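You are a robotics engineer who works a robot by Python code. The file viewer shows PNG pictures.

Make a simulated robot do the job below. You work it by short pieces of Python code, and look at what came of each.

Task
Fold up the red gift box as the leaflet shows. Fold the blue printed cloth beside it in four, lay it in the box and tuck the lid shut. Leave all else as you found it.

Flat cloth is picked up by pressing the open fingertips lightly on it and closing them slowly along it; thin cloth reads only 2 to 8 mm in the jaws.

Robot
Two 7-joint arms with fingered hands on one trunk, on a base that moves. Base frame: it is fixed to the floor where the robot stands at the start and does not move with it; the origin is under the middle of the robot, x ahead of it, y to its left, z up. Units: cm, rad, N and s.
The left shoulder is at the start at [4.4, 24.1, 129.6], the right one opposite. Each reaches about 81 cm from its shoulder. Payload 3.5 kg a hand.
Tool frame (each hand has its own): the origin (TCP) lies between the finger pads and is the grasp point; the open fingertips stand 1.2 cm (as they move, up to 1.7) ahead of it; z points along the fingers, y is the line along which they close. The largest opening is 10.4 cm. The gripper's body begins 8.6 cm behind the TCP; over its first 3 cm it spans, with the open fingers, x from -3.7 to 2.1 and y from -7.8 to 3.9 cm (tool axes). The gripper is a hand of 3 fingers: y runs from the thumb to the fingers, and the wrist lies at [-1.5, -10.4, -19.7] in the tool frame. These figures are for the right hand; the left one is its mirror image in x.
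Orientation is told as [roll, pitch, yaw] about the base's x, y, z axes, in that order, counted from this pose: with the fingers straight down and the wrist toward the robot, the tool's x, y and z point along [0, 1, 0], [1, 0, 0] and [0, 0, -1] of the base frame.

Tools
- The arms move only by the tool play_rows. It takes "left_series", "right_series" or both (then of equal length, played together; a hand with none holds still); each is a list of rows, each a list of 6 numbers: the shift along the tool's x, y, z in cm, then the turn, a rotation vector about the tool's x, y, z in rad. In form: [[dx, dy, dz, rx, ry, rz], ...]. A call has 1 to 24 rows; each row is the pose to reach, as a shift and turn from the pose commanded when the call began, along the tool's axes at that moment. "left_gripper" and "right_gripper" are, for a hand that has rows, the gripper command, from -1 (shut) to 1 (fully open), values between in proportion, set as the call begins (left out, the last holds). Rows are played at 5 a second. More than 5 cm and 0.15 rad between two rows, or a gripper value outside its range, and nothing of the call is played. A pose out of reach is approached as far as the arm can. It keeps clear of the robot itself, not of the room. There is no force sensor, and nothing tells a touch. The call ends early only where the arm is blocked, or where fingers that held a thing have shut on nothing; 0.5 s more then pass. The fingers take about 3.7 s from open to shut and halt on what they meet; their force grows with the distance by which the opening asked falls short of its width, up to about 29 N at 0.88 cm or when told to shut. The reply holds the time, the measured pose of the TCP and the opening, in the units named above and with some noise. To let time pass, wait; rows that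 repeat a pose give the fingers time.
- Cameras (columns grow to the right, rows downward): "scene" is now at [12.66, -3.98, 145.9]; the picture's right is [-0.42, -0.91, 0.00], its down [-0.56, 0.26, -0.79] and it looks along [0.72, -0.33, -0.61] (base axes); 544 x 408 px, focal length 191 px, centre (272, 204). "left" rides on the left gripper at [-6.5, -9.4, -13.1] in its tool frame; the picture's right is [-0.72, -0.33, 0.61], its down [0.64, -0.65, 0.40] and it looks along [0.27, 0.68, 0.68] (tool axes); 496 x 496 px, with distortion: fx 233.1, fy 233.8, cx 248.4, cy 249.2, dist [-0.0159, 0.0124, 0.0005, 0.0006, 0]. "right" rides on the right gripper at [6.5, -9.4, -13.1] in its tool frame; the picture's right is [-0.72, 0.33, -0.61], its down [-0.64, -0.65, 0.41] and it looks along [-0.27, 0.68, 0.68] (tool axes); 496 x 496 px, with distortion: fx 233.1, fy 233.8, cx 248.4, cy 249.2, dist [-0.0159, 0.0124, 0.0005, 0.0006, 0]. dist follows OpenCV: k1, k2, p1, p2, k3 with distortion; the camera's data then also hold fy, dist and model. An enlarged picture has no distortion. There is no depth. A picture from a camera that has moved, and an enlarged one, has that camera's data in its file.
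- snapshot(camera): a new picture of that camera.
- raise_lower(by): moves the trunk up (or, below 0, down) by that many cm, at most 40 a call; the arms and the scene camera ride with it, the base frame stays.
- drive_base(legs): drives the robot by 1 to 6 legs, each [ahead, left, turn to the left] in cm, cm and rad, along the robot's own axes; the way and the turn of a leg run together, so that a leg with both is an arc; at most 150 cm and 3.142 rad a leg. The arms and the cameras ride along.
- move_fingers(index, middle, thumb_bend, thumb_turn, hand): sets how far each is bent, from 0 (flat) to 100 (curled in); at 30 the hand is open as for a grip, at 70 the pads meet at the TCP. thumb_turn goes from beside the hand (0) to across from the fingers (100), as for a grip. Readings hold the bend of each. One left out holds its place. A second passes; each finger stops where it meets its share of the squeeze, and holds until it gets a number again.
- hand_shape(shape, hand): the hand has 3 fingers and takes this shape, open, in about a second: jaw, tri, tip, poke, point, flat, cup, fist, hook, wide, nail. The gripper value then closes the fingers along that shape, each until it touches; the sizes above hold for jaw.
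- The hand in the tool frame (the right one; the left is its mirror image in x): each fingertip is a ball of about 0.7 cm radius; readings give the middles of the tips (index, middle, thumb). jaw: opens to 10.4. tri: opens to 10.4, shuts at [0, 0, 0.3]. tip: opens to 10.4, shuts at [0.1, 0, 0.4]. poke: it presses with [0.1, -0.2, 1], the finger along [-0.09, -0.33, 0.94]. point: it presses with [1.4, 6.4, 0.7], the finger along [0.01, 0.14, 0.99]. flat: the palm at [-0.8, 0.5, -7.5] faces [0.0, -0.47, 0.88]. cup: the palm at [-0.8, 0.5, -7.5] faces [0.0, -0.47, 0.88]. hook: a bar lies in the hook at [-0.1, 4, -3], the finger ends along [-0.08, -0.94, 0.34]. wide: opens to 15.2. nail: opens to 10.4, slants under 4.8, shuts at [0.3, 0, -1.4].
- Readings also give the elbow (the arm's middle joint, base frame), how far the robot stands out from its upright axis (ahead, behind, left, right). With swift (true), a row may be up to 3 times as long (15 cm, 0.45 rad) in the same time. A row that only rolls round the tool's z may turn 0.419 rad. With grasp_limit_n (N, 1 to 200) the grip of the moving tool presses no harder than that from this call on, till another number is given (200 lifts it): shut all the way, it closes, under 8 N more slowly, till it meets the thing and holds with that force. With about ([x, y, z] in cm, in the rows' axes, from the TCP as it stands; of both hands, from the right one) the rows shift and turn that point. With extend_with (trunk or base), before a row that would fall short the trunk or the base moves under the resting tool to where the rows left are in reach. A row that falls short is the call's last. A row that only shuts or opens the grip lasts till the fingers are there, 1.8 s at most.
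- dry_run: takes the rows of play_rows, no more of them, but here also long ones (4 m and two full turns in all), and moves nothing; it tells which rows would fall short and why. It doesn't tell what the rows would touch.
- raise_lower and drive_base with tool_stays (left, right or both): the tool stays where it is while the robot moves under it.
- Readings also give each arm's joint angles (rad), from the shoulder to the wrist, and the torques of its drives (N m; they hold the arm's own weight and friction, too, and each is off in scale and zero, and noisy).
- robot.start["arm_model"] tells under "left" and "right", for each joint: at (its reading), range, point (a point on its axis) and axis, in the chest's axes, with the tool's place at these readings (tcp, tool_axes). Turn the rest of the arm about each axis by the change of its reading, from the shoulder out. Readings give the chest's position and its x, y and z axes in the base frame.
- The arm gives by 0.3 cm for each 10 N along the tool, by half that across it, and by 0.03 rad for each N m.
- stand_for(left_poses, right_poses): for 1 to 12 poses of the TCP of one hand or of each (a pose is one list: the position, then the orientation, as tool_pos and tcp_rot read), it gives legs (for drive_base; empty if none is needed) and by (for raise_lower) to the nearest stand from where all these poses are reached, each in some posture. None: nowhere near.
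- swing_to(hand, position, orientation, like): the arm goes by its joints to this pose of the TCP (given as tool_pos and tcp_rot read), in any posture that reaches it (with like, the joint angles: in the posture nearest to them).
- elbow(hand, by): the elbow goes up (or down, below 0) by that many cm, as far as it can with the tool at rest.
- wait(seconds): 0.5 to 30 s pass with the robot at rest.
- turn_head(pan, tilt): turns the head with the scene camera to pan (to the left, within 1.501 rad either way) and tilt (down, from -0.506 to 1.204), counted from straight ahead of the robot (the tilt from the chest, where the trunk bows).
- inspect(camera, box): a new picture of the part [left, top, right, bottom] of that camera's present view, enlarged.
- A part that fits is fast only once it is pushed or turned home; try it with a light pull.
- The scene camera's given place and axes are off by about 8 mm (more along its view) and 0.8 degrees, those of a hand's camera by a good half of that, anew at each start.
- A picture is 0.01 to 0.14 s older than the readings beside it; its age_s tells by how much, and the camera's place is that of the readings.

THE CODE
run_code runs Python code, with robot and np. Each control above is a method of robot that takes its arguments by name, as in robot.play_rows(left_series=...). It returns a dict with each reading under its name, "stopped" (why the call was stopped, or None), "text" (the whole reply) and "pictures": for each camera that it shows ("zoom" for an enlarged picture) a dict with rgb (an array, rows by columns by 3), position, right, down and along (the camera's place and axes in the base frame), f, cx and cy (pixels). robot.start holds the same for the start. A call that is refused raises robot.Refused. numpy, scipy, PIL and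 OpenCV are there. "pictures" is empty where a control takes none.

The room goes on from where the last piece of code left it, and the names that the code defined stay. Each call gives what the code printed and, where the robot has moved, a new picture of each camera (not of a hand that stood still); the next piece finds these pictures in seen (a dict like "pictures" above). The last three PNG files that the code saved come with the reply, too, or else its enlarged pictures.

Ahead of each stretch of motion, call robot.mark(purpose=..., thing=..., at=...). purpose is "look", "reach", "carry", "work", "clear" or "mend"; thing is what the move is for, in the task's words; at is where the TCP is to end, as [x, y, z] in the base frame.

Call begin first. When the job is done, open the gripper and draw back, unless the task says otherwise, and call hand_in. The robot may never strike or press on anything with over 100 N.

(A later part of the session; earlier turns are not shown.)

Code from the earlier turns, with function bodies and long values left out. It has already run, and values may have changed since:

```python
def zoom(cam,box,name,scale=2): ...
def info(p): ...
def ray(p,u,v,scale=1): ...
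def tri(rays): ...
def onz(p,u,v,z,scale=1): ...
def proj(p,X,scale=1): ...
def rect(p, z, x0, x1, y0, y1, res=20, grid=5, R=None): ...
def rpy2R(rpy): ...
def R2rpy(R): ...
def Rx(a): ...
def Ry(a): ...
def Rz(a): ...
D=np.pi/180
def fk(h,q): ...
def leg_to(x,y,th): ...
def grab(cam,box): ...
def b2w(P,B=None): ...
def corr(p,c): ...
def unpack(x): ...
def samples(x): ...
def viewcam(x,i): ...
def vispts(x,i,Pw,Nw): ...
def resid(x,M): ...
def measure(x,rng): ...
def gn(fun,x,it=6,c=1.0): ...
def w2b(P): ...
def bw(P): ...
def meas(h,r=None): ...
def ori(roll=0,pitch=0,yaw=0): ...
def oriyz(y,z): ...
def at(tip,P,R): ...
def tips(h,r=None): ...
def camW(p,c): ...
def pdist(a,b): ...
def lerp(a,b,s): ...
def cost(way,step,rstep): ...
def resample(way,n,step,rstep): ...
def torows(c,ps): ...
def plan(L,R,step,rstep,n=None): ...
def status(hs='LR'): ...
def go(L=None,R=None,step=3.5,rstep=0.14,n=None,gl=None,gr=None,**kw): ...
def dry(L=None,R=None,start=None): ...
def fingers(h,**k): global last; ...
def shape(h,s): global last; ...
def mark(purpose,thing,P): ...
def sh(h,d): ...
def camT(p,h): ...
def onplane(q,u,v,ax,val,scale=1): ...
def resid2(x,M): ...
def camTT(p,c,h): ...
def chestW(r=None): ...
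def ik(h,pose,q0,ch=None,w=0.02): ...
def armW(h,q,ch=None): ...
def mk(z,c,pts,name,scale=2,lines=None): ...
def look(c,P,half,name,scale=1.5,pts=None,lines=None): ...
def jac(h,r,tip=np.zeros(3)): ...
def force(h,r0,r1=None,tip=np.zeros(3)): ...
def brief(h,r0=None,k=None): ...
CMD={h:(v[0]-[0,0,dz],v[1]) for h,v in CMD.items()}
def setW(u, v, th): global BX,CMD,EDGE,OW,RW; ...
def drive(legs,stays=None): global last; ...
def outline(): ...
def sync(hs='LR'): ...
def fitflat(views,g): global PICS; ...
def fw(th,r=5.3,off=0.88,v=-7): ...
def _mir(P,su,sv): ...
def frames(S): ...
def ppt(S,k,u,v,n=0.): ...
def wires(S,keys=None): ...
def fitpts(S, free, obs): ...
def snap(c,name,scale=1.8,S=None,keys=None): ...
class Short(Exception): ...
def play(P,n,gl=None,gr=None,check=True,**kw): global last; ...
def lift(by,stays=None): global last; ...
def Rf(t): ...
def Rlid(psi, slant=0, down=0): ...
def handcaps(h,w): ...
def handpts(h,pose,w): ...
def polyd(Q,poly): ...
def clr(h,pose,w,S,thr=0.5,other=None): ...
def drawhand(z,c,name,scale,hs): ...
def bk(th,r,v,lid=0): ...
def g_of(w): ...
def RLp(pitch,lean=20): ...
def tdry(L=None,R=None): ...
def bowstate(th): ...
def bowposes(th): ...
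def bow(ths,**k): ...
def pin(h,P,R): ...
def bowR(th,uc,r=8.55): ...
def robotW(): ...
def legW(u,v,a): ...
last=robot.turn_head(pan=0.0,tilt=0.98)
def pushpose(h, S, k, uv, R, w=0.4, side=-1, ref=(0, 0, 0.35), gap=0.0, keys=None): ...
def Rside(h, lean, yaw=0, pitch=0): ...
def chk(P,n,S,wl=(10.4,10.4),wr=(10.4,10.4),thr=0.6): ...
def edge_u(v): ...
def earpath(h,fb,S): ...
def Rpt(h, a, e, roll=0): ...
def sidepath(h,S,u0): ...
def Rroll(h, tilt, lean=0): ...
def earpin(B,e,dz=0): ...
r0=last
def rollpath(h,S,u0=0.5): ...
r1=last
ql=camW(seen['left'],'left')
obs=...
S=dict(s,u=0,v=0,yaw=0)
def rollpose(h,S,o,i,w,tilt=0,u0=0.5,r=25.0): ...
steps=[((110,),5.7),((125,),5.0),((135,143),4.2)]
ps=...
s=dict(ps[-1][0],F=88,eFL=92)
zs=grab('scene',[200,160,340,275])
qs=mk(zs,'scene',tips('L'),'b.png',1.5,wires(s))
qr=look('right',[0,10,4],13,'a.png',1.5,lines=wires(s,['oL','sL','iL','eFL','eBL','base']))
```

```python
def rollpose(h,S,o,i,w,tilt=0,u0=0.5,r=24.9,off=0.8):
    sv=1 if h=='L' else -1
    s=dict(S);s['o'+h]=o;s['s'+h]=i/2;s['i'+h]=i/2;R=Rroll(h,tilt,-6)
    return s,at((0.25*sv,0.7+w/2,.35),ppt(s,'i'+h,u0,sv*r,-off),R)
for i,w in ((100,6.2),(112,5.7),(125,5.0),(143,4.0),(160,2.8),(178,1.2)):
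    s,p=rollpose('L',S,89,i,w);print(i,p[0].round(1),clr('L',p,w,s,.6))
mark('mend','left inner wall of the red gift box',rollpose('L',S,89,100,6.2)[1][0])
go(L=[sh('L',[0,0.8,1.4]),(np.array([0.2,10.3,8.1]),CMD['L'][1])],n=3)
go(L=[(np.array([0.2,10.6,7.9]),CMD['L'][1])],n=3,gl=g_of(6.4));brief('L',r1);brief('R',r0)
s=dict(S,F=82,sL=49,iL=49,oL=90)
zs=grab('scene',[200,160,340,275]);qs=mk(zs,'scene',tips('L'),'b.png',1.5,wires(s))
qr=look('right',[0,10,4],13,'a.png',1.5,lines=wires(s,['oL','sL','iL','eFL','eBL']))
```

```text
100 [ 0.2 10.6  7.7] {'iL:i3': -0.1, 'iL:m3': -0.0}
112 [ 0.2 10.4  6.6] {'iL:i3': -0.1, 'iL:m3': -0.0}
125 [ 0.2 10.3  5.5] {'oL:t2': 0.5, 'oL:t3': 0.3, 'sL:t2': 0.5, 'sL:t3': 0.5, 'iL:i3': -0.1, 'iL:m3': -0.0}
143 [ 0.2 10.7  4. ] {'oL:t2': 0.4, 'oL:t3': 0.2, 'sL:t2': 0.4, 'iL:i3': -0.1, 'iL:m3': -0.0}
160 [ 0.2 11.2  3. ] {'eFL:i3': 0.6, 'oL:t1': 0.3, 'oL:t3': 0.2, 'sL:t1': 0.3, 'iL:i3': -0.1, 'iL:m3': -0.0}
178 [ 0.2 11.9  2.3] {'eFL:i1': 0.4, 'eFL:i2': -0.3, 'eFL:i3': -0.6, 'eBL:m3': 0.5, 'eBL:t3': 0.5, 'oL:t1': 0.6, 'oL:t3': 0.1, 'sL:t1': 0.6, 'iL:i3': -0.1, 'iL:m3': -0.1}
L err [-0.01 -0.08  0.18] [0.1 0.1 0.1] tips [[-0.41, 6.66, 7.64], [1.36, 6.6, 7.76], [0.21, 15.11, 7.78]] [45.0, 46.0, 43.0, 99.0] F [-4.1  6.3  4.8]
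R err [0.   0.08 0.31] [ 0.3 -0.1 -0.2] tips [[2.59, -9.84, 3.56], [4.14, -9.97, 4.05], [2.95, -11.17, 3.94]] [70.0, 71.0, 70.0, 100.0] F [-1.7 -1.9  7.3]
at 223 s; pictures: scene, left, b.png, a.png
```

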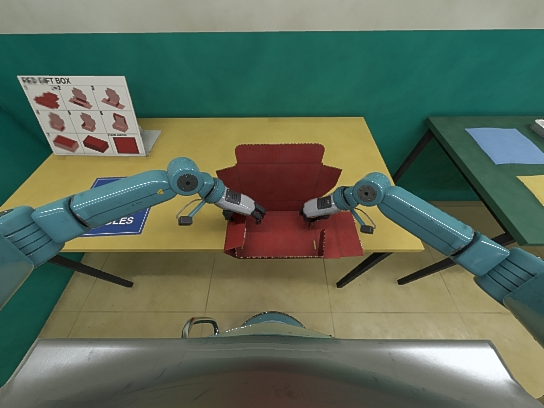

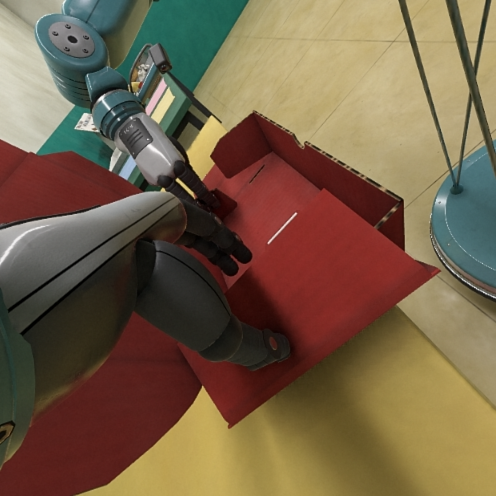

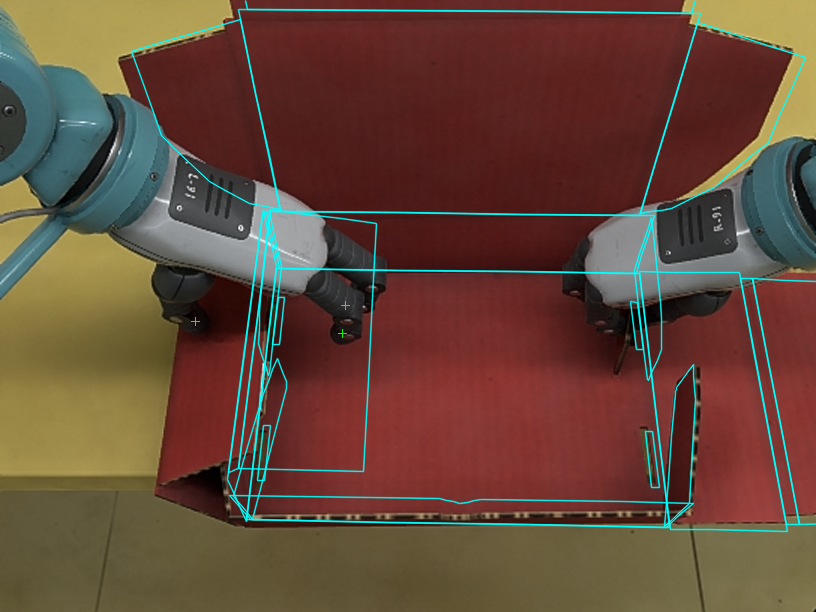

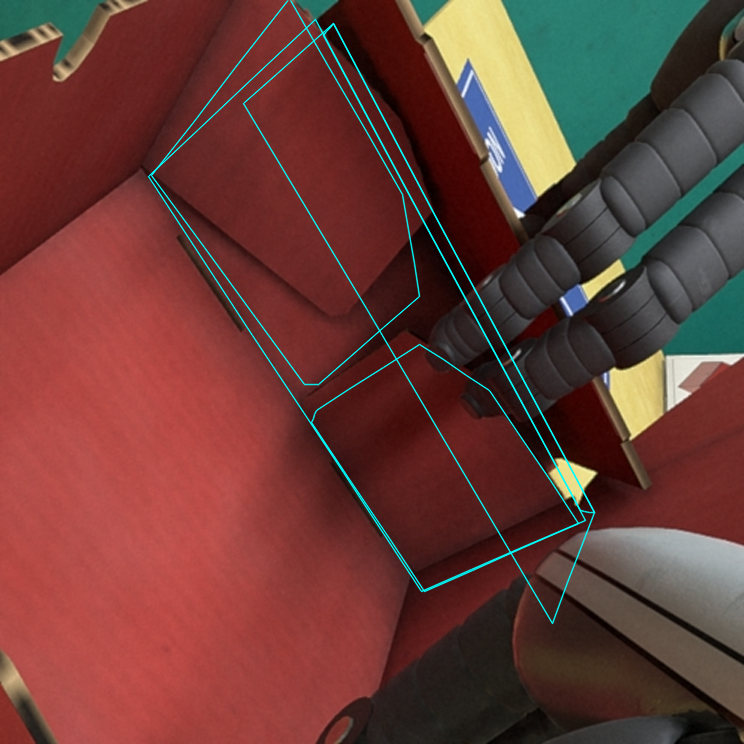

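```python
go(L=[sh('L',[0,0.5,7.5]),(np.array([0,19,16.]),Rroll('L',12,-6))],step=2.5)
s=dict(S,F=66,sL=20,iL=20,oL=50,eFL=82,v=0.5)
zs=grab('scene',[180,160,320,275]);qs=mk(zs,'scene',tips('L'),'b.png',1.6,wires(s))
qr=look('right',[0,12,6],14,'a.png',1.6,lines=wires(s,['oL','sL','iL','eFL','eBL']))
```

```text
at 225 s; pictures: scene, left, b.png, a.png
```

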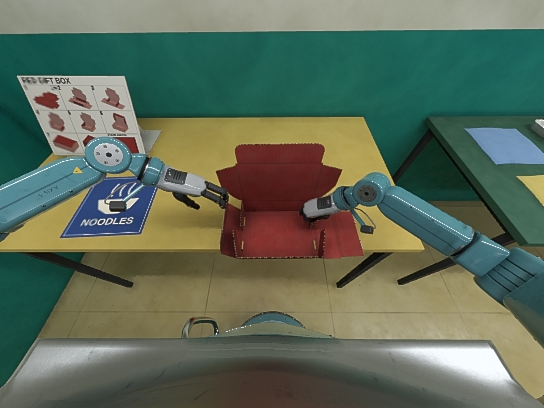

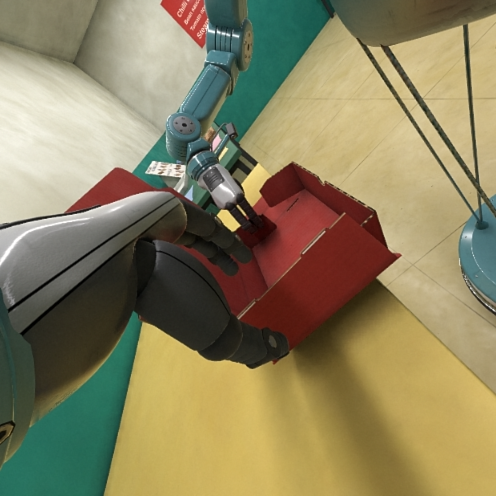

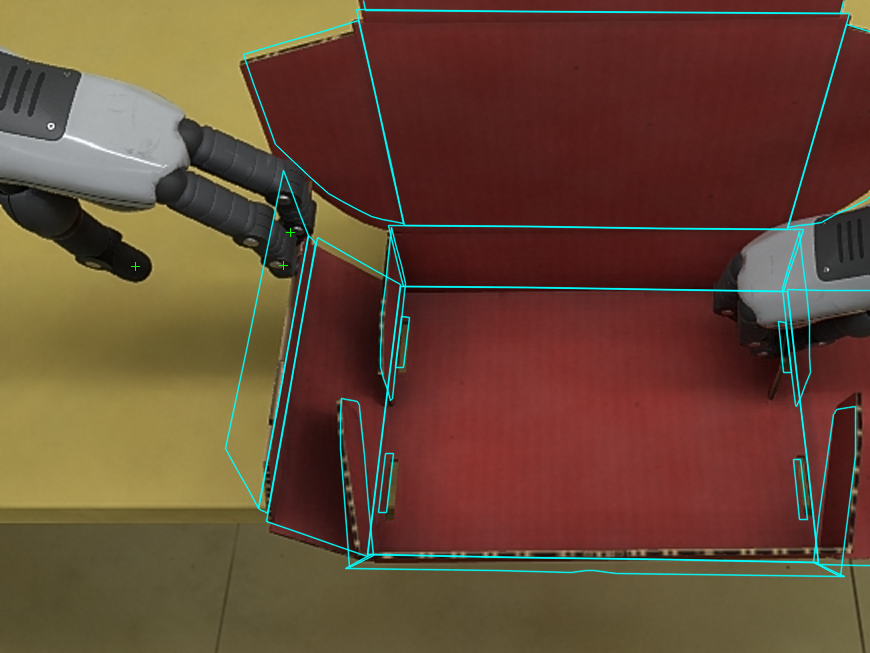

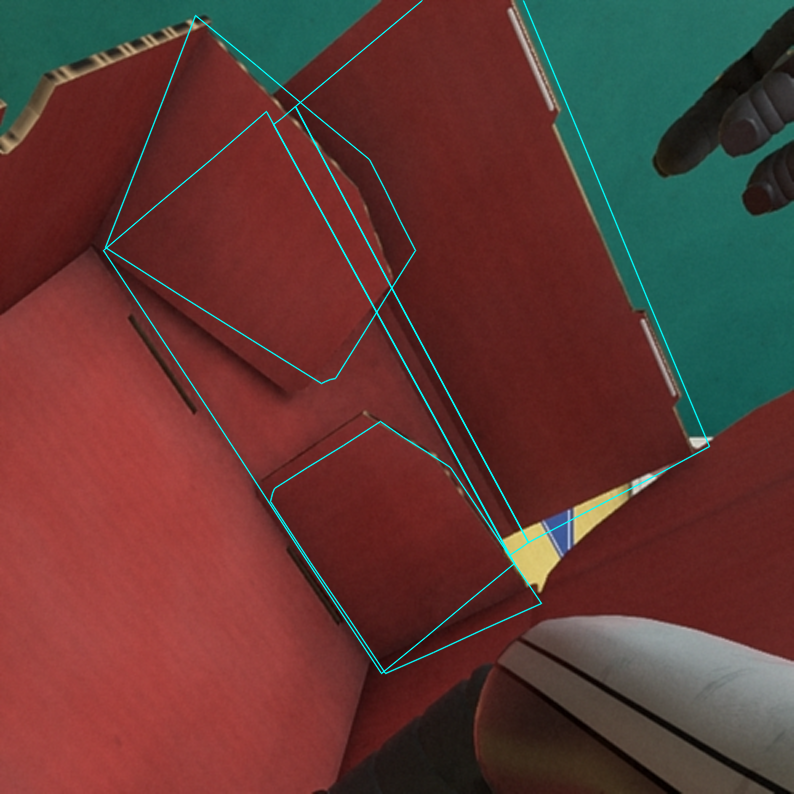

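```python
import inspect as _i
print(S); status()
```

```text
{'F': 86, 'B': np.float64(90.4763884355844), 'eBR': 90, 'eFR': np.float64(80.39115793622305), 'u': 0, 'v': 0, 'yaw': 0, 'eBL': np.float64(90.17159073875723), 'eFL': 100, 'oL': np.float64(89.76217824644748), 'sL': np.float64(18.58385628745697), 'iL': np.float64(49.40782371178369)}
L p [ 0.11 18.99 16.09] rpy [  6. -12. -91.] err [ 0.11 -0.01  0.09] [-0.4 -0.  -0.1] w 6.4 [45.0, 46.0, 45.0, 100.0] 
   tips [[-0.58, 15.14, 16.49], [1.18, 15.06, 16.63], [0.25, 22.81, 14.95]] q [0.93, 1.0, -1.03, 1.87, -1.29, 0.98, 2.06]
R p [  2.95 -10.44   4.12] rpy [-12.  -0.  88.] err [0.01 0.07 0.3 ] [ 0.3 -0.1 -0.2] w 0.0 [70.0, 71.0, 70.0, 100.0] 
   tips [[2.6, -9.84, 3.55], [4.15, -9.97, 4.04], [2.96, -11.17, 3.93]] q [0.66, 0.7, -0.92, 1.74, 1.21, -0.99, -0.91]
at 225 s; pictures: none, as the robot has not moved
```

```python
S.update(u=-0.3,v=0.1,yaw=0,oL=50,sL=22,iL=24,F=74,eFL=85,eBL=88,eFR=80,eBR=90,B=91)
q1=look('scene',(0,3,4),22,'a.png',1.6,lines=wires(S))
q2=snap('left','b.png',1.8,S)
q3=snap('right','c.png',1.8,S)
```

```text
at 225 s; pictures: a.png, b.png, c.png
```

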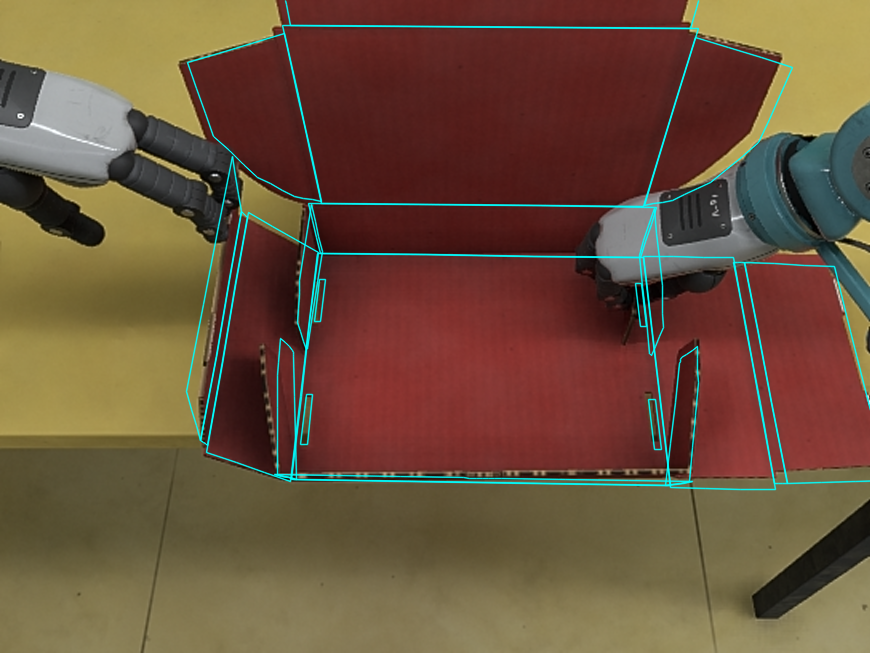

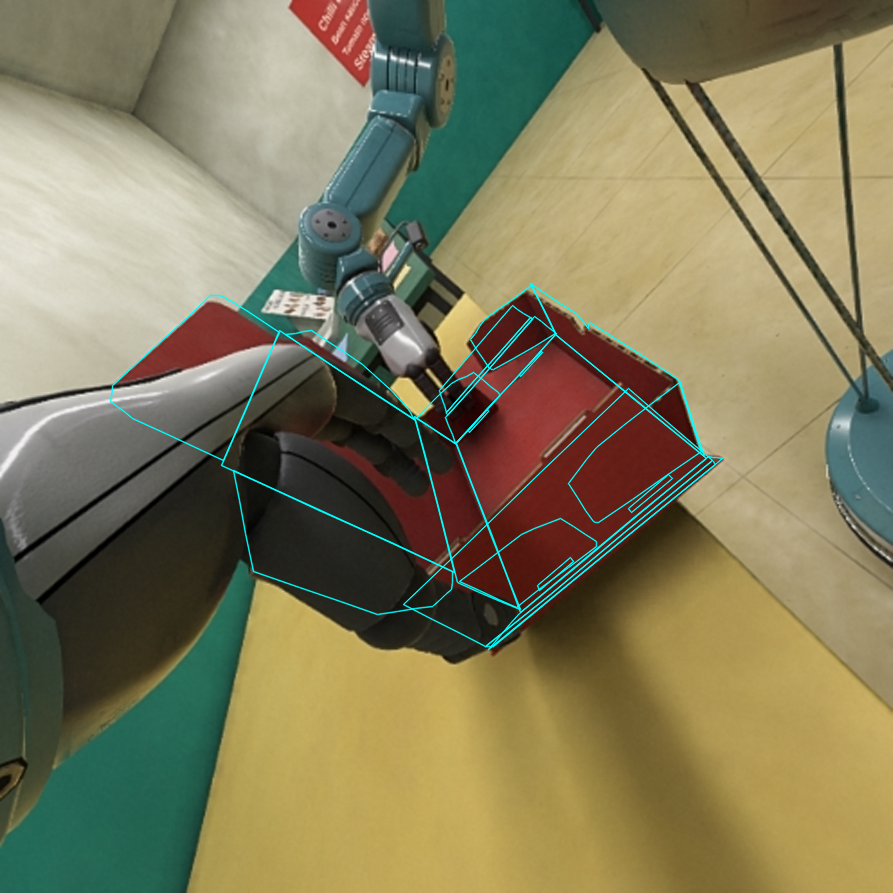

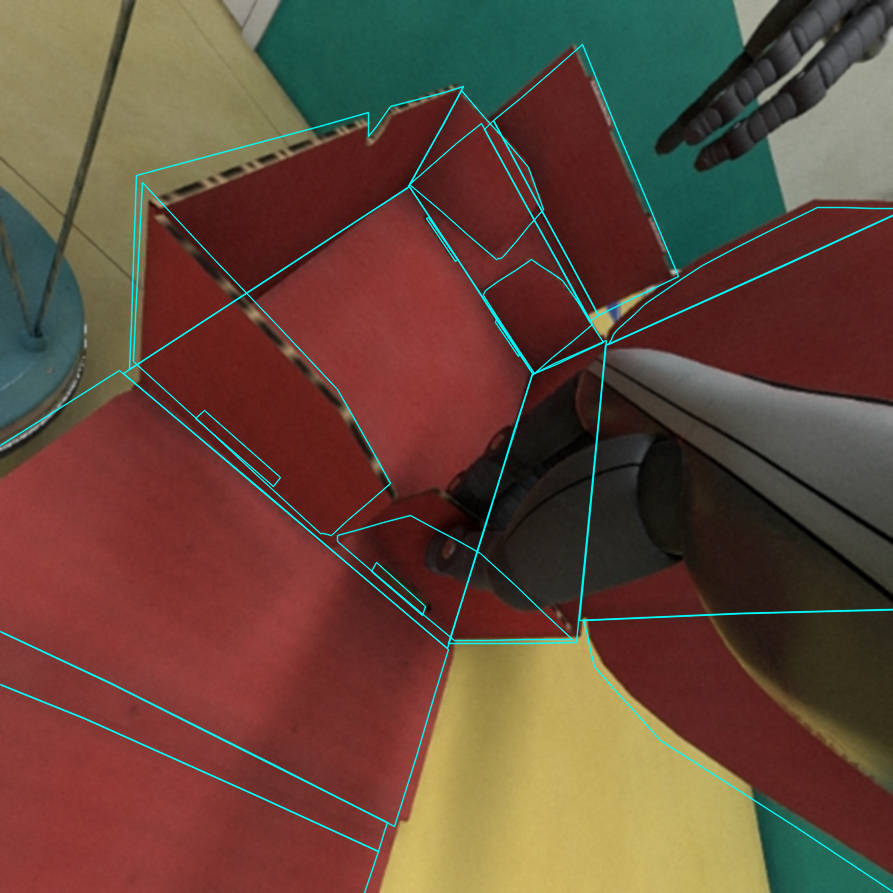

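```python
q1=look('scene',(0,0,3),17,'a.png',1.9)
q2=look('left',(-1,14,6),11,'b.png',1.4)
q3=look('right',(-1,12,6),14,'c.png',1.4)
```

```text
at 225 s; pictures: a.png, b.png, c.png
```

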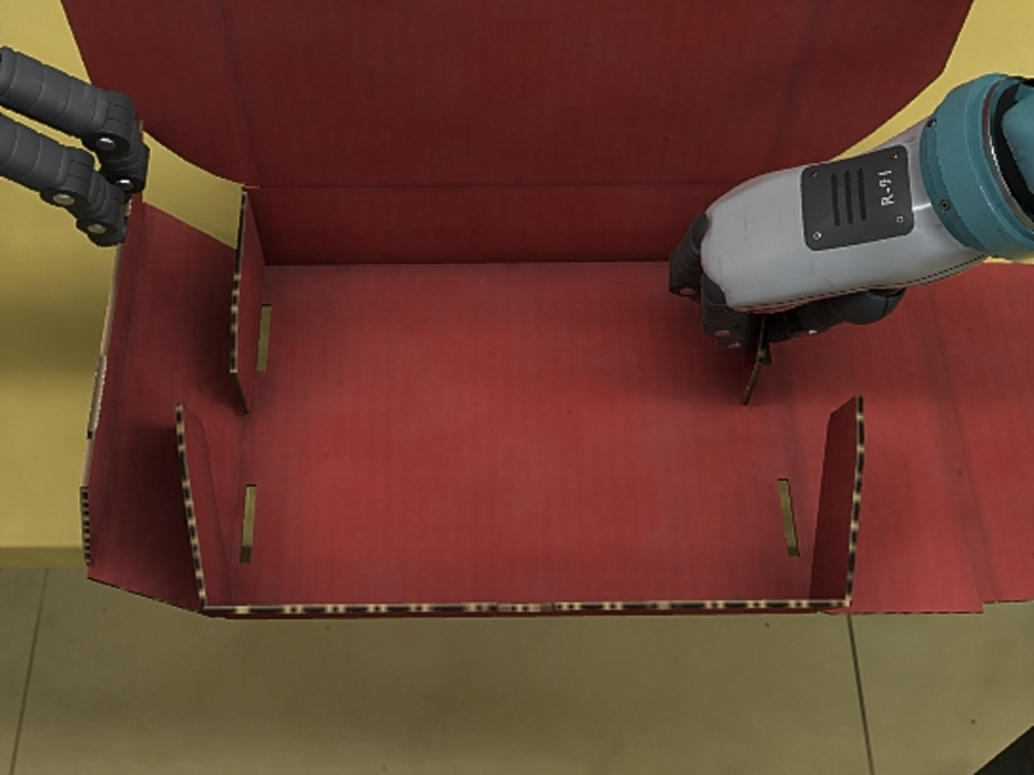

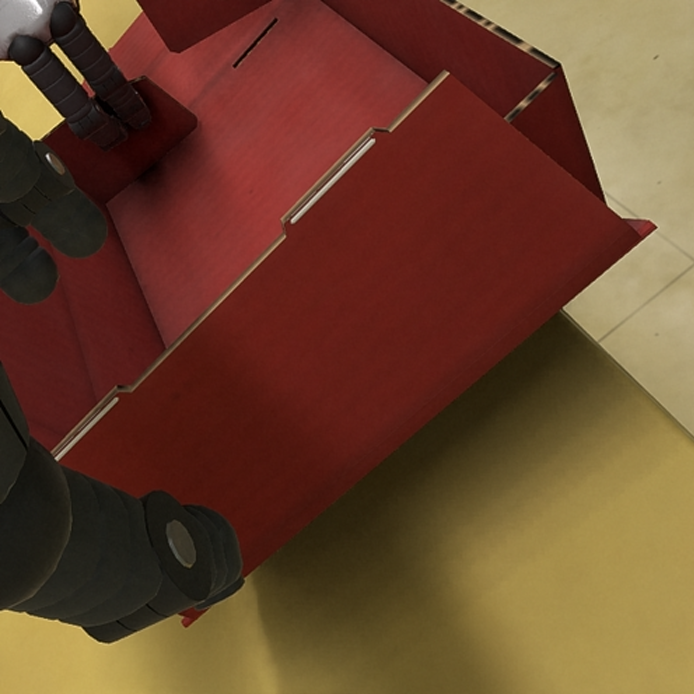

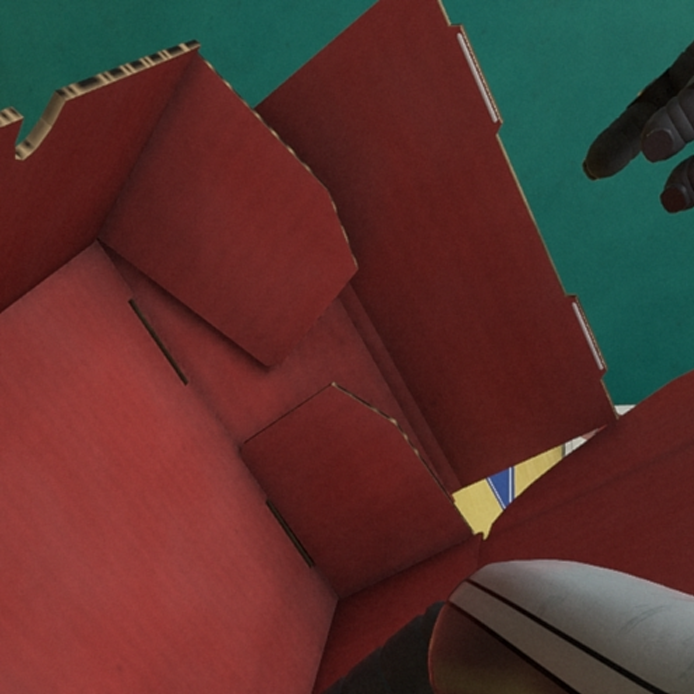

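```python
obs=[(q1,1.9,(267,305),'base',6.35,11.72),(q1,1.9,(262,371),'base',2.8,11.72),(q1,1.9,(252,485),'base',-2.8,11.72),(q1,1.9,(245,562),'base',-6.35,11.72),
(q1,1.9,(784,479),'base',-2.8,-11.72),(q1,1.9,(794,556),'base',-6.35,-11.72),
(q1,1.9,(201,609),'F',-15.5,12.1),(q1,1.9,(849,603),'F',-15.5,-12.1),(q1,1.9,(245,186),'B',15.5,12.1),
(q1,1.9,(88,578),'oL',-8.82,19.08),(q2,1.4,(447,71),'iL',-8.1,26.5),(q2,1.4,(654,226),'oL',-8.82,19.08),(q3,1.4,(615,418),'iL',8.1,26.5),(q3,1.4,(455,493),'oL',8.82,19.08),
(q1,1.9,(179,404),'eFL',-14.9,17.8),(q3,1.4,(356,268),'eFL',-13.7,20.3),(q3,1.4,(335,384),'eBL',13.7,20.3),(q1,1.9,(860,397),'eFR',-13.7,-20.3),(q1,1.9,(983,612),'oR',-8.82,-19.08)]
obs=[o for o in obs if o[2]!=(179,404)]
S=fitpts(S,['u','v','yaw','F','B','oL','sL','iL','eFL','eBL','eFR'],obs)
print([ (k,ppt(S,*k).round(1)) for k in [('iL',0,26.5),('iL',0,25),('iL',0,19.88),('oL',0,19.08)]])
```

```text
{'u': -0.1, 'v': 0.3, 'yaw': 1.6, 'F': 74.6, 'B': 91.4, 'oL': 49.0, 'sL': 8.4, 'iL': 48.3, 'eFL': 74.7, 'eBL': 90.4, 'eFR': 78.1} res [-0.05  0.03 -0.07  0.05 -0.04  0.02 -0.02  0.06 -0.01  0.03  0.04  0.06
 -0.   -0.02  0.15 -0.06 -0.14  0.    0.12  0.06  0.25 -0.11  0.28 -0.2
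  0.15  0.18  0.02  0.55  0.24 -0.03  0.01  0.    0.03 -0.16 -0.13  0.04]
[(('iL', 0, 26.5), array([-0.5, 15.7, 12.3])), (('iL', 0, 25), array([-0.5, 16.1, 10.8])), (('iL', 0, 19.88), array([-0.6, 17.5,  5.9])), (('oL', 0, 19.08), array([-0.6, 17. ,  5.2]))]
at 225 s; pictures: none, as the robot has not moved
```

```python
def tippose(h,Pf,Pt,lean=-6,yaw=0):
    # finger-tip centre (mean of index and middle) at Pf, thumb-tip centre at Pt, in a plane u=const
    sv=1 if h=='L' else -1
    d=Pf-Pt;dist=np.linalg.norm(d);tilt=np.degrees(np.arctan2(d[2],np.hypot(d[0],d[1])))
    R=Rz(yaw*D)@Rroll(h,tilt,lean);w=dist-1.45
    return at((0.25*sv,0.7+w/2,.38),Pf,R),w,tilt
def roll2(h,S,o,s_,i_,zt=None,tilt=None,w=None,r=24.8,u0=0.3,off=0.855,toff=0.855):
    sv=1 if h=='L' else -1
    s=dict(S);s['o'+h]=o;s['s'+h]=s_;s['i'+h]=i_
    Pf=ppt(s,'i'+h,u0,sv*r,-off)
    if zt is None:
        R=Rz(S['yaw']*D)@Rroll(h,tilt,-6);return s,at((0.25*sv,0.7+w/2,.38),Pf,R),w,tilt
    Pt=ppt(s,'o'+h,u0,sv*(12.32+zt),-toff);p,w,t=tippose(h,Pf,Pt,yaw=S['yaw']);return s,p,w,t
S2=dict(S,F=88,eFL=90)
PL=[roll2('L',S,44,8,48,tilt=36,w=6.4),roll2('L',S,60,9,49,tilt=38,w=6.4),roll2('L',S2,72,11,51,tilt=40,w=6.4),roll2('L',S2,82,14,54,tilt=40,w=6.4),roll2('L',S2,90,19,60,zt=4.6),
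    roll2('L',S2,90,28,72,zt=4.2),roll2('L',S2,90,40,85,zt=3.6),roll2('L',S2,90,52,93,zt=3.0),roll2('L',S2,90,63,99,zt=2.6),roll2('L',S2,90,75,103,zt=2.3)]
for s,p,w,t in PL:
    tp=np.array([[0.25,0.7+w/2,.38],[0,-.75-w/2,.3]])@p[1].T+p[0]
    print(s['oL'],s['sL']+s['iL'],p[0].round(1),round(w,1),round(t),tp.round(1).tolist(),clr('L',p,w,s,0.3,('R',CMD['R'],0)))
tdry(L=[p for s,p,w,t in PL])
```

```text
44 56 [-0.4 21.3  8.5] 6.4 36 [[-0.3, 17.9, 10.5], [-0.2, 24.3, 5.9]] {'iL:i3': 0.0, 'iL:m2': 0.3, 'iL:m3': 0.0}
60 58 [-0.3 18.   9.4] 6.4 38 [[-0.2, 14.7, 11.5], [-0.1, 20.9, 6.7]] {'iL:i3': 0.0, 'iL:m3': 0.0}
72 62 [-0.2 15.2  9.3] 6.4 40 [[-0.1, 12.0, 11.5], [-0.0, 18.0, 6.5]] {'iL:i3': -0.0, 'iL:m3': 0.0}
82 68 [-0.2 12.8  8.6] 6.4 40 [[-0.0, 9.6, 10.8], [0.1, 15.7, 5.8]] {'iL:i3': -0.0, 'iL:m3': 0.1}
90 79 [-0.1 10.8  7.4] 6.0 39 [[0.0, 7.7, 9.4], [0.1, 13.5, 4.8]] {'oL:t3': 0.1, 'iL:i3': -0.1, 'iL:m3': 0.1}
90 100 [-0.2 10.5  6.3] 5.6 28 [[0.0, 7.2, 7.6], [-0.1, 13.5, 4.4]] {'oL:t3': 0.0, 'iL:i3': -0.1, 'iL:m3': 0.1}
90 125 [-0.3 10.6  4.9] 4.7 16 [[0.0, 7.6, 5.4], [-0.2, 13.5, 3.8]] {'oL:t3': 0.0, 'iL:i3': -0.1, 'iL:m3': 0.1}
90 145 [-0.3 11.   3.8] 3.6 8 [[-0.0, 8.4, 3.8], [-0.3, 13.5, 3.2]] {'oL:t3': 0.0, 'iL:i3': -0.1, 'iL:m3': 0.0}
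90 162 [-0.4 11.5  3.1] 2.5 2 [[-0.0, 9.5, 2.8], [-0.4, 13.4, 2.8]] {'oL:t3': 0.0, 'iL:i3': -0.0, 'iL:m3': 0.0}
90 178 [-0.4 12.1  2.7] 1.2 -5 [[-0.1, 10.8, 2.2], [-0.4, 13.4, 2.5]] {'oL:t3': 0.0, 'iL:i3': -0.0, 'iL:m3': 0.0}
every row is in reach
at 225 s; pictures: scene
```

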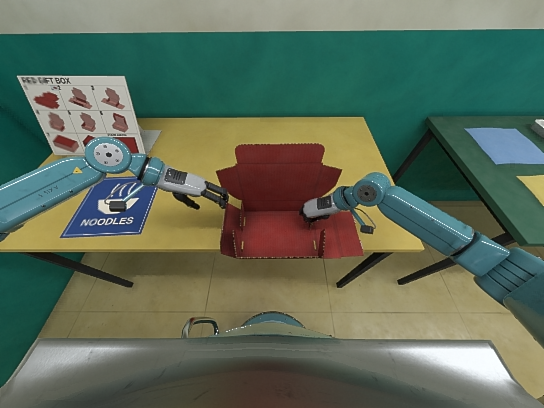

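```python
mark('work','left side wall of the gift box',PL[4][1][0])
r0L=last
via=(np.array([-0.3,22.2,12.3]),Rroll('L',28,-6))
P,n=plan([via,PL[0][1]],None,2.5,0.12);chk(P,n,S,(6.4,6.4),(0,0),0.3)
P2,n2=plan([via]+[p for s,p,w,t in PL[:5]],None,1.8,0.11)
play(P2,n2)
brief('L',r0L,0);brief('R');print(n2,last['left_gripper_width'])
S1=dict(S,F=84,eFL=90,oL=90,sL=19,iL=60)
q1=look('scene',(0,3,4),18,'a.png',1.6,lines=wires(S1))
q3=look('right',(-1,10,6),14,'c.png',1.3,lines=wires(S1))
```

```text
L err [0.04 0.   0.13] [-0.4  0.1 -0. ] tips [[-0.88, 7.53, 9.64], [0.93, 7.5, 9.78], [0.14, 13.67, 4.77]] [45.0, 46.0, 45.0, 100.0] F [1.6 4.6 1.7]
R err [0.02 0.09 0.33] [ 0.3 -0.1 -0.2] tips [[2.6, -9.82, 3.58], [4.15, -9.95, 4.07], [2.93, -11.14, 3.84]] [70.0, 71.0, 70.0, 100.0] 
12 6.42
at 227 s; pictures: scene, left, a.png, c.png
```

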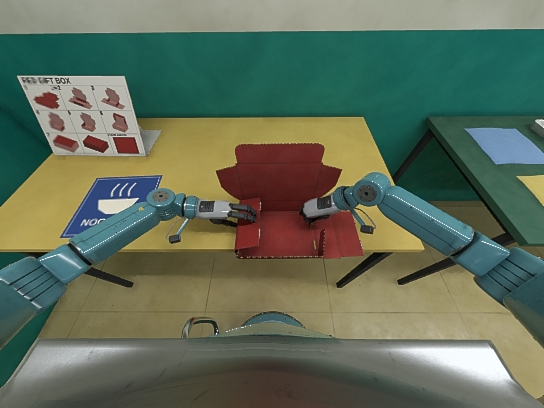

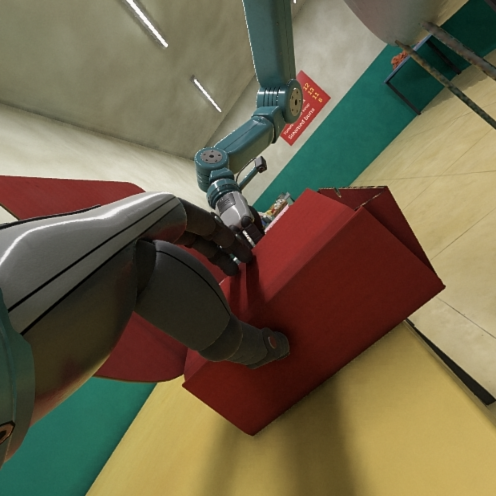

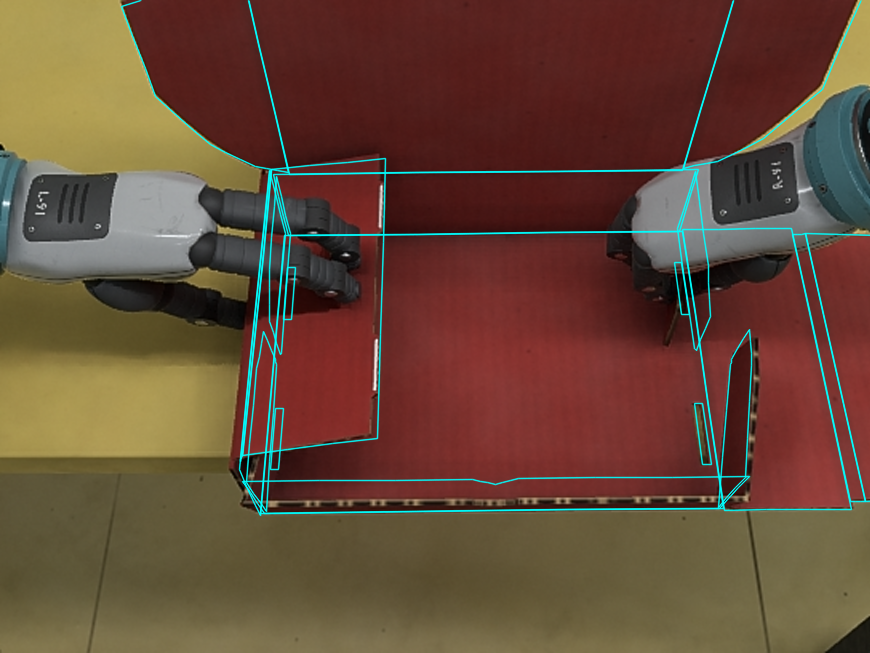

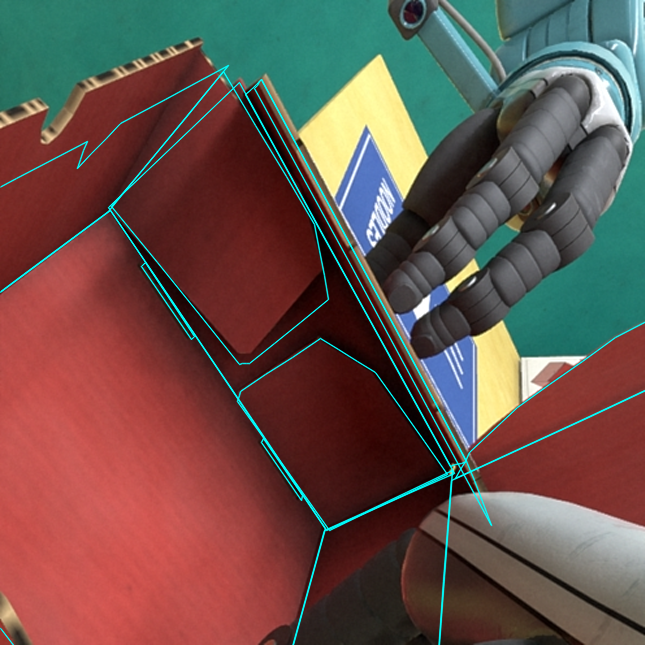

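```python
mark('work','left inner wall of the gift box',PL[6][1][0])
go(L=[PL[5][1]],n=2,gl=g_of(5.6));brief('L',r0L,0);print(last['left_gripper_width'])
go(L=[PL[6][1]],n=2,gl=g_of(4.7));brief('L',r0L,0);print(last['left_gripper_width'])
S1=dict(S,F=84,eFL=90,oL=90,sL=40,iL=85)
q1=look('scene',(0,3,4),18,'a.png',1.6,lines=wires(S1))
q3=look('right',(-1,10,6),14,'c.png',1.3,lines=wires(S1))
```

```text
L err [0.05 0.01 0.26] [-0.5 -0.2 -0.1] tips [[-0.69, 7.01, 7.9], [0.87, 7.15, 8.03], [0.11, 13.49, 4.68]] [47.0, 48.0, 48.0, 100.0] F [0.9 2.4 3.2]
5.82
L err [ 0.06 -0.07  0.29] [-0.4 -0.2  0. ] tips [[-0.82, 7.22, 5.63], [0.96, 7.24, 5.84], [-0.19, 13.38, 4.13]] [50.0, 50.0, 51.0, 100.0] F [-0.3  2.6  5.2]
4.98
at 229 s; pictures: scene, left, a.png, c.png
```

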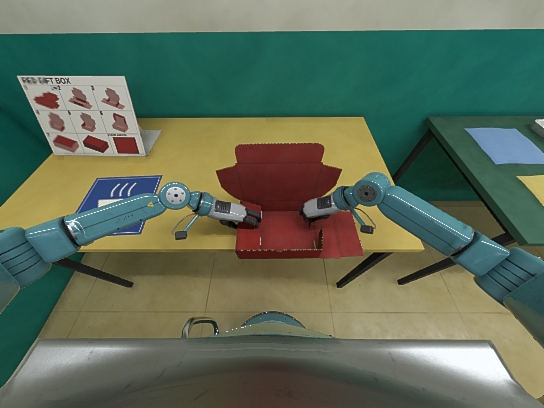

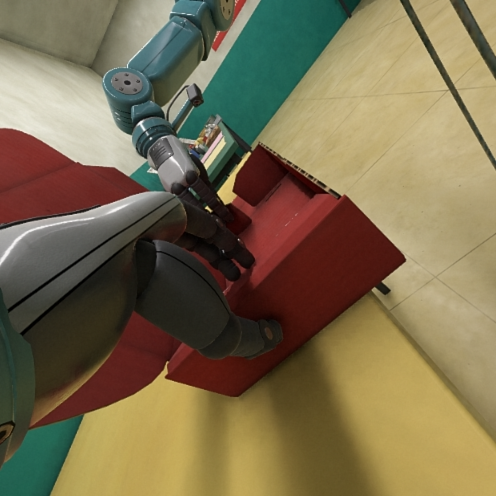

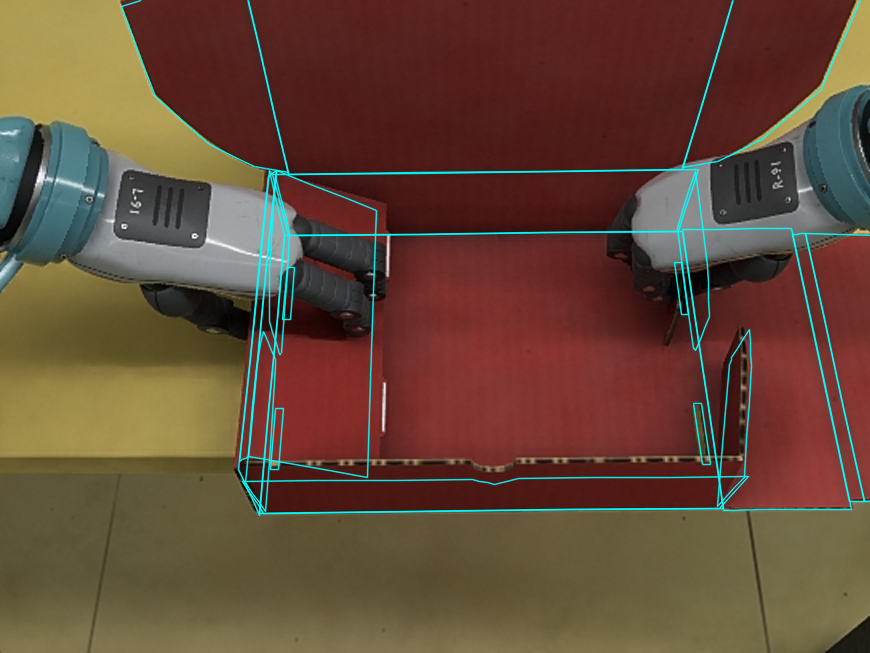

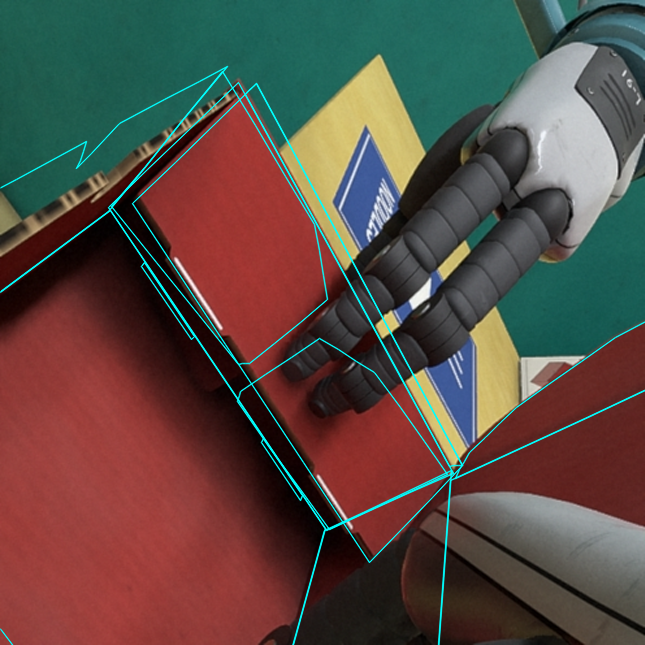

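```python
S1=fitpts(dict(S1,F=90),['oL','sL','iL','F'],[(q1,1.6,(386,203),'iL',8.1,26.5),(q3,1.3,(137,208),'iL',-8.1,26.5),(q3,1.3,(371,555),'iL',8.1,26.5),(q1,1.6,(234,469),'oL',-8.82,19.08),(q3,1.3,(238,80),'oL',-8.82,19.08),(q1,1.6,(742,457),'F',-15.5,-12.1)])
q2=look('left',(-2,12,6),9,'b.png',1.4,lines=wires(S1,['oL','sL','iL','F']))
T=frames(S1);print((tips('L')-T['iL'][1])@T['iL'][0],(tips('L')-T['oL'][1])@T['oL'][0])
```

```text
{'oL': 88.4, 'sL': 68.3, 'iL': 52.0, 'F': 92.0} res [-0.19  0.26 -0.08 -0.3   0.14  0.45  0.01  0.02  0.07  0.06  0.16 -0.03]
[[-0.545 24.852 -0.925]
 [ 1.232 24.779 -1.128]
 [ 0.264 20.185  3.342]] [[-0.545 17.666  5.502]
 [ 1.232 17.877  5.542]
 [ 0.264 16.337 -0.681]]
at 229 s; pictures: b.png
```

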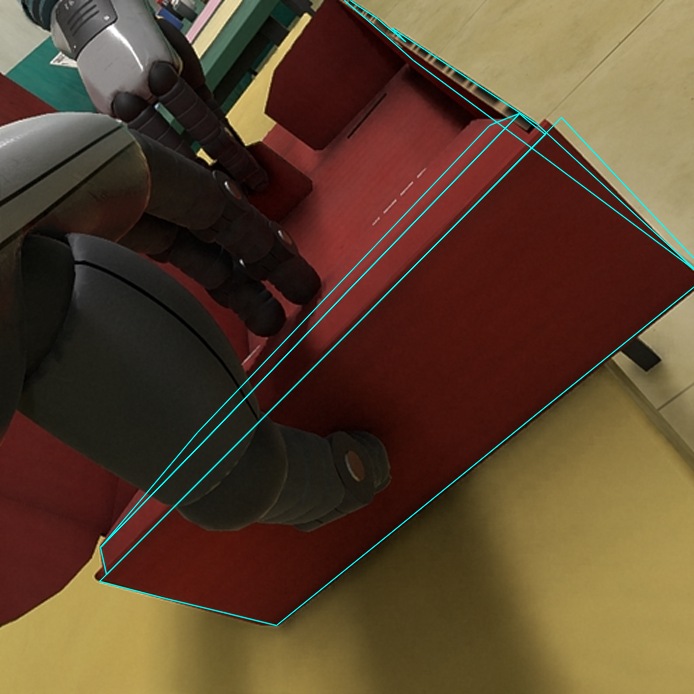

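```python
mark('work','left inner wall of the gift box',PL[9][1][0])
go(L=[PL[7][1]],n=2,gl=g_of(3.6));brief('L',r0L,0);print(last['left_gripper_width'])
go(L=[PL[8][1]],n=2,gl=g_of(2.5));brief('L',r0L,0);print(last['left_gripper_width'])
S1=dict(S,F=91,eFL=90,oL=90,sL=70,iL=90)
q1=look('scene',(0,3,4),18,'a.png',1.6)
q3=look('right',(-1,10,3),12,'c.png',1.3,lines=wires(S1,['base','iL']))
```

```text
L err [ 0.04 -0.09  0.18] [-0.4 -0.1  0.1] tips [[-0.79, 8.02, 3.95], [0.83, 8.14, 4.26], [-0.28, 13.43, 3.5]] [54.0, 54.0, 55.0, 100.0] F [-0.3  1.8  4.6]
4.2
L err [0.05 0.03 0.16] [-0.2  0.2  0.1] tips [[-0.88, 9.46, 3.03], [0.88, 9.52, 3.25], [-0.33, 13.34, 3.1]] [61.0, 60.0, 60.0, 100.0] F [-0.4  3.7  4. ]
2.84
at 232 s; pictures: scene, left, a.png, c.png
```

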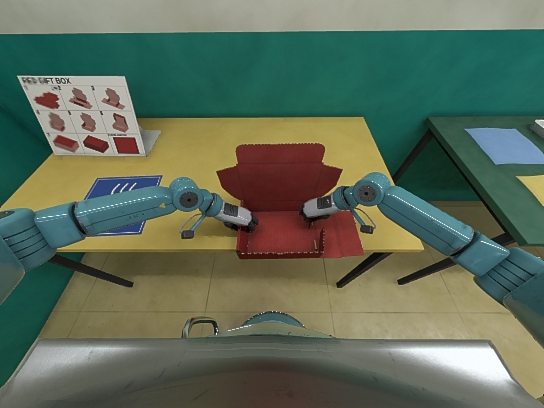

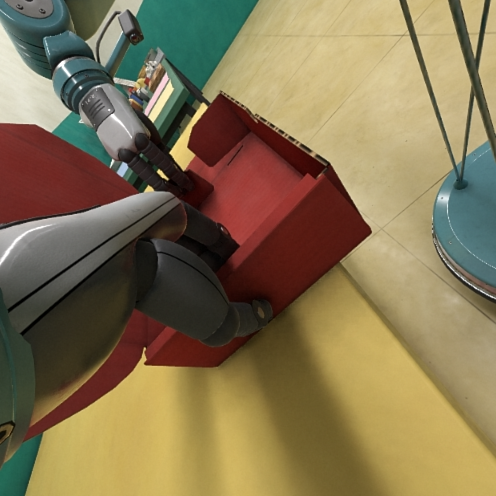

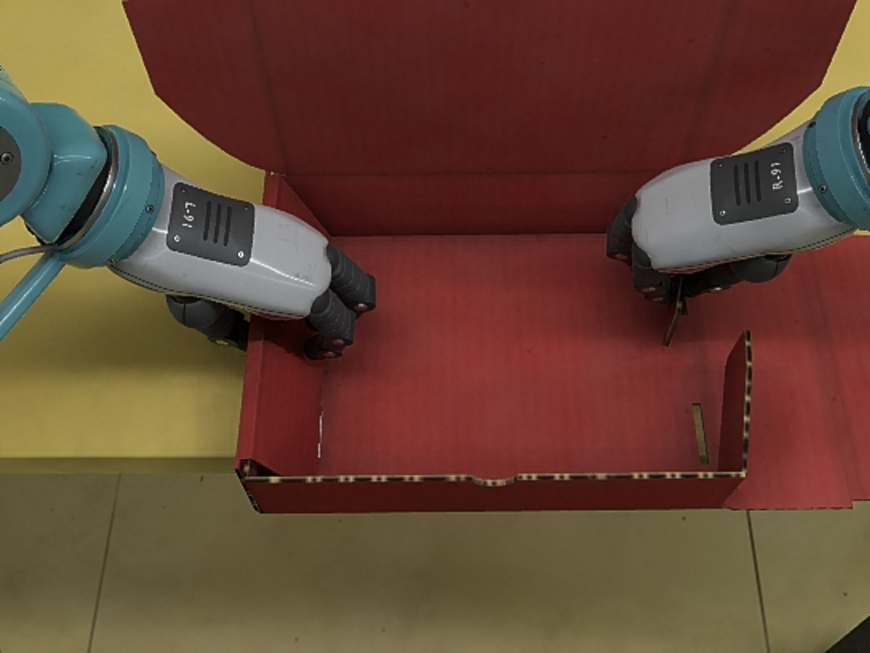

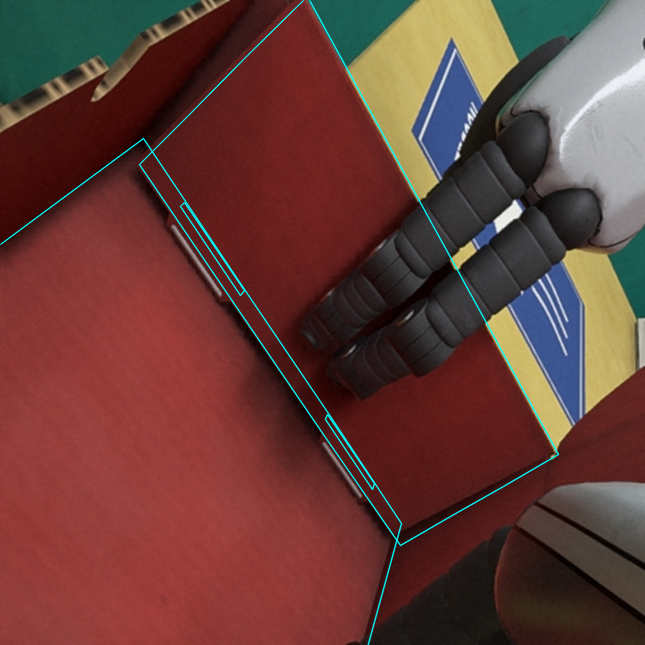

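```python
pf=(np.array([-0.4,12.2,2.2]),Rz(S['yaw']*D)@Rroll('L',-1,-6))
print(clr('L',pf,1.1,dict(S1,sL=85,iL=95),0.2))
go(L=[pf],n=4,gl=g_of(0.3),grasp_limit_n=20);brief('L',r0L,0);print(last['left_gripper_width']);print(last['text'][:600])
S1=dict(S,F=90,eFL=90,oL=90,sL=88,iL=90)
q1=look('scene',(0,3,4),18,'a.png',1.6)
q3=look('right',(-1,11.7,1.5),9,'c.png',1.5)
q2=look('left',(-3,12,5),8,'b.png',1.4)
```

```text
{'oL:t3': 0.1, 'iL:i3': -0.0, 'iL:m3': -0.0}
L err [ 0.05 -0.16  0.67] [-0.5 -0.1  0.1] tips [[-0.9, 10.91, 2.57], [0.72, 10.88, 2.78], [-0.39, 12.91, 2.89]] [70.0, 68.0, 65.0, 100.0] F [-1.8  3.9 14.3]
1.72
t: 232.8
left_tool_pos: [55.13, -13.38, 82.94]
left_tcp_rot: [0.106, 0.009, -1.405]
left_gripper_width: 1.72
left_shape: jaw
left_bend: [70.0, 68.0, 65.0, 100.0]
left_fingertips: [[-0.61, 1.11, 0.23], [1.02, 1.19, 0.19], [-0.01, -0.87, -0.01]]
left_joint angles: [1.026, 0.717, -1.47, 1.726, -1.778, 0.749, 2.426]
left_joint torques: [6.42, 1.88, 0.91, 0.62, -0.24, 0.2, -0.02]
left_elbow: [34.3, 16.0, 110.7]
right_tool_pos: [61.49, -35.28, 84.23]
right_tcp_rot: [-0.209, -0.005, 1.675]
right_gripper_width: 0.0
right_shape: jaw
right_bend: [70.0, 71.0, 70.0, 100.0]
right_fingertips: [[0.47, 0.58,
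at 233 s; pictures: scene, left, a.png, c.png, b.png
```

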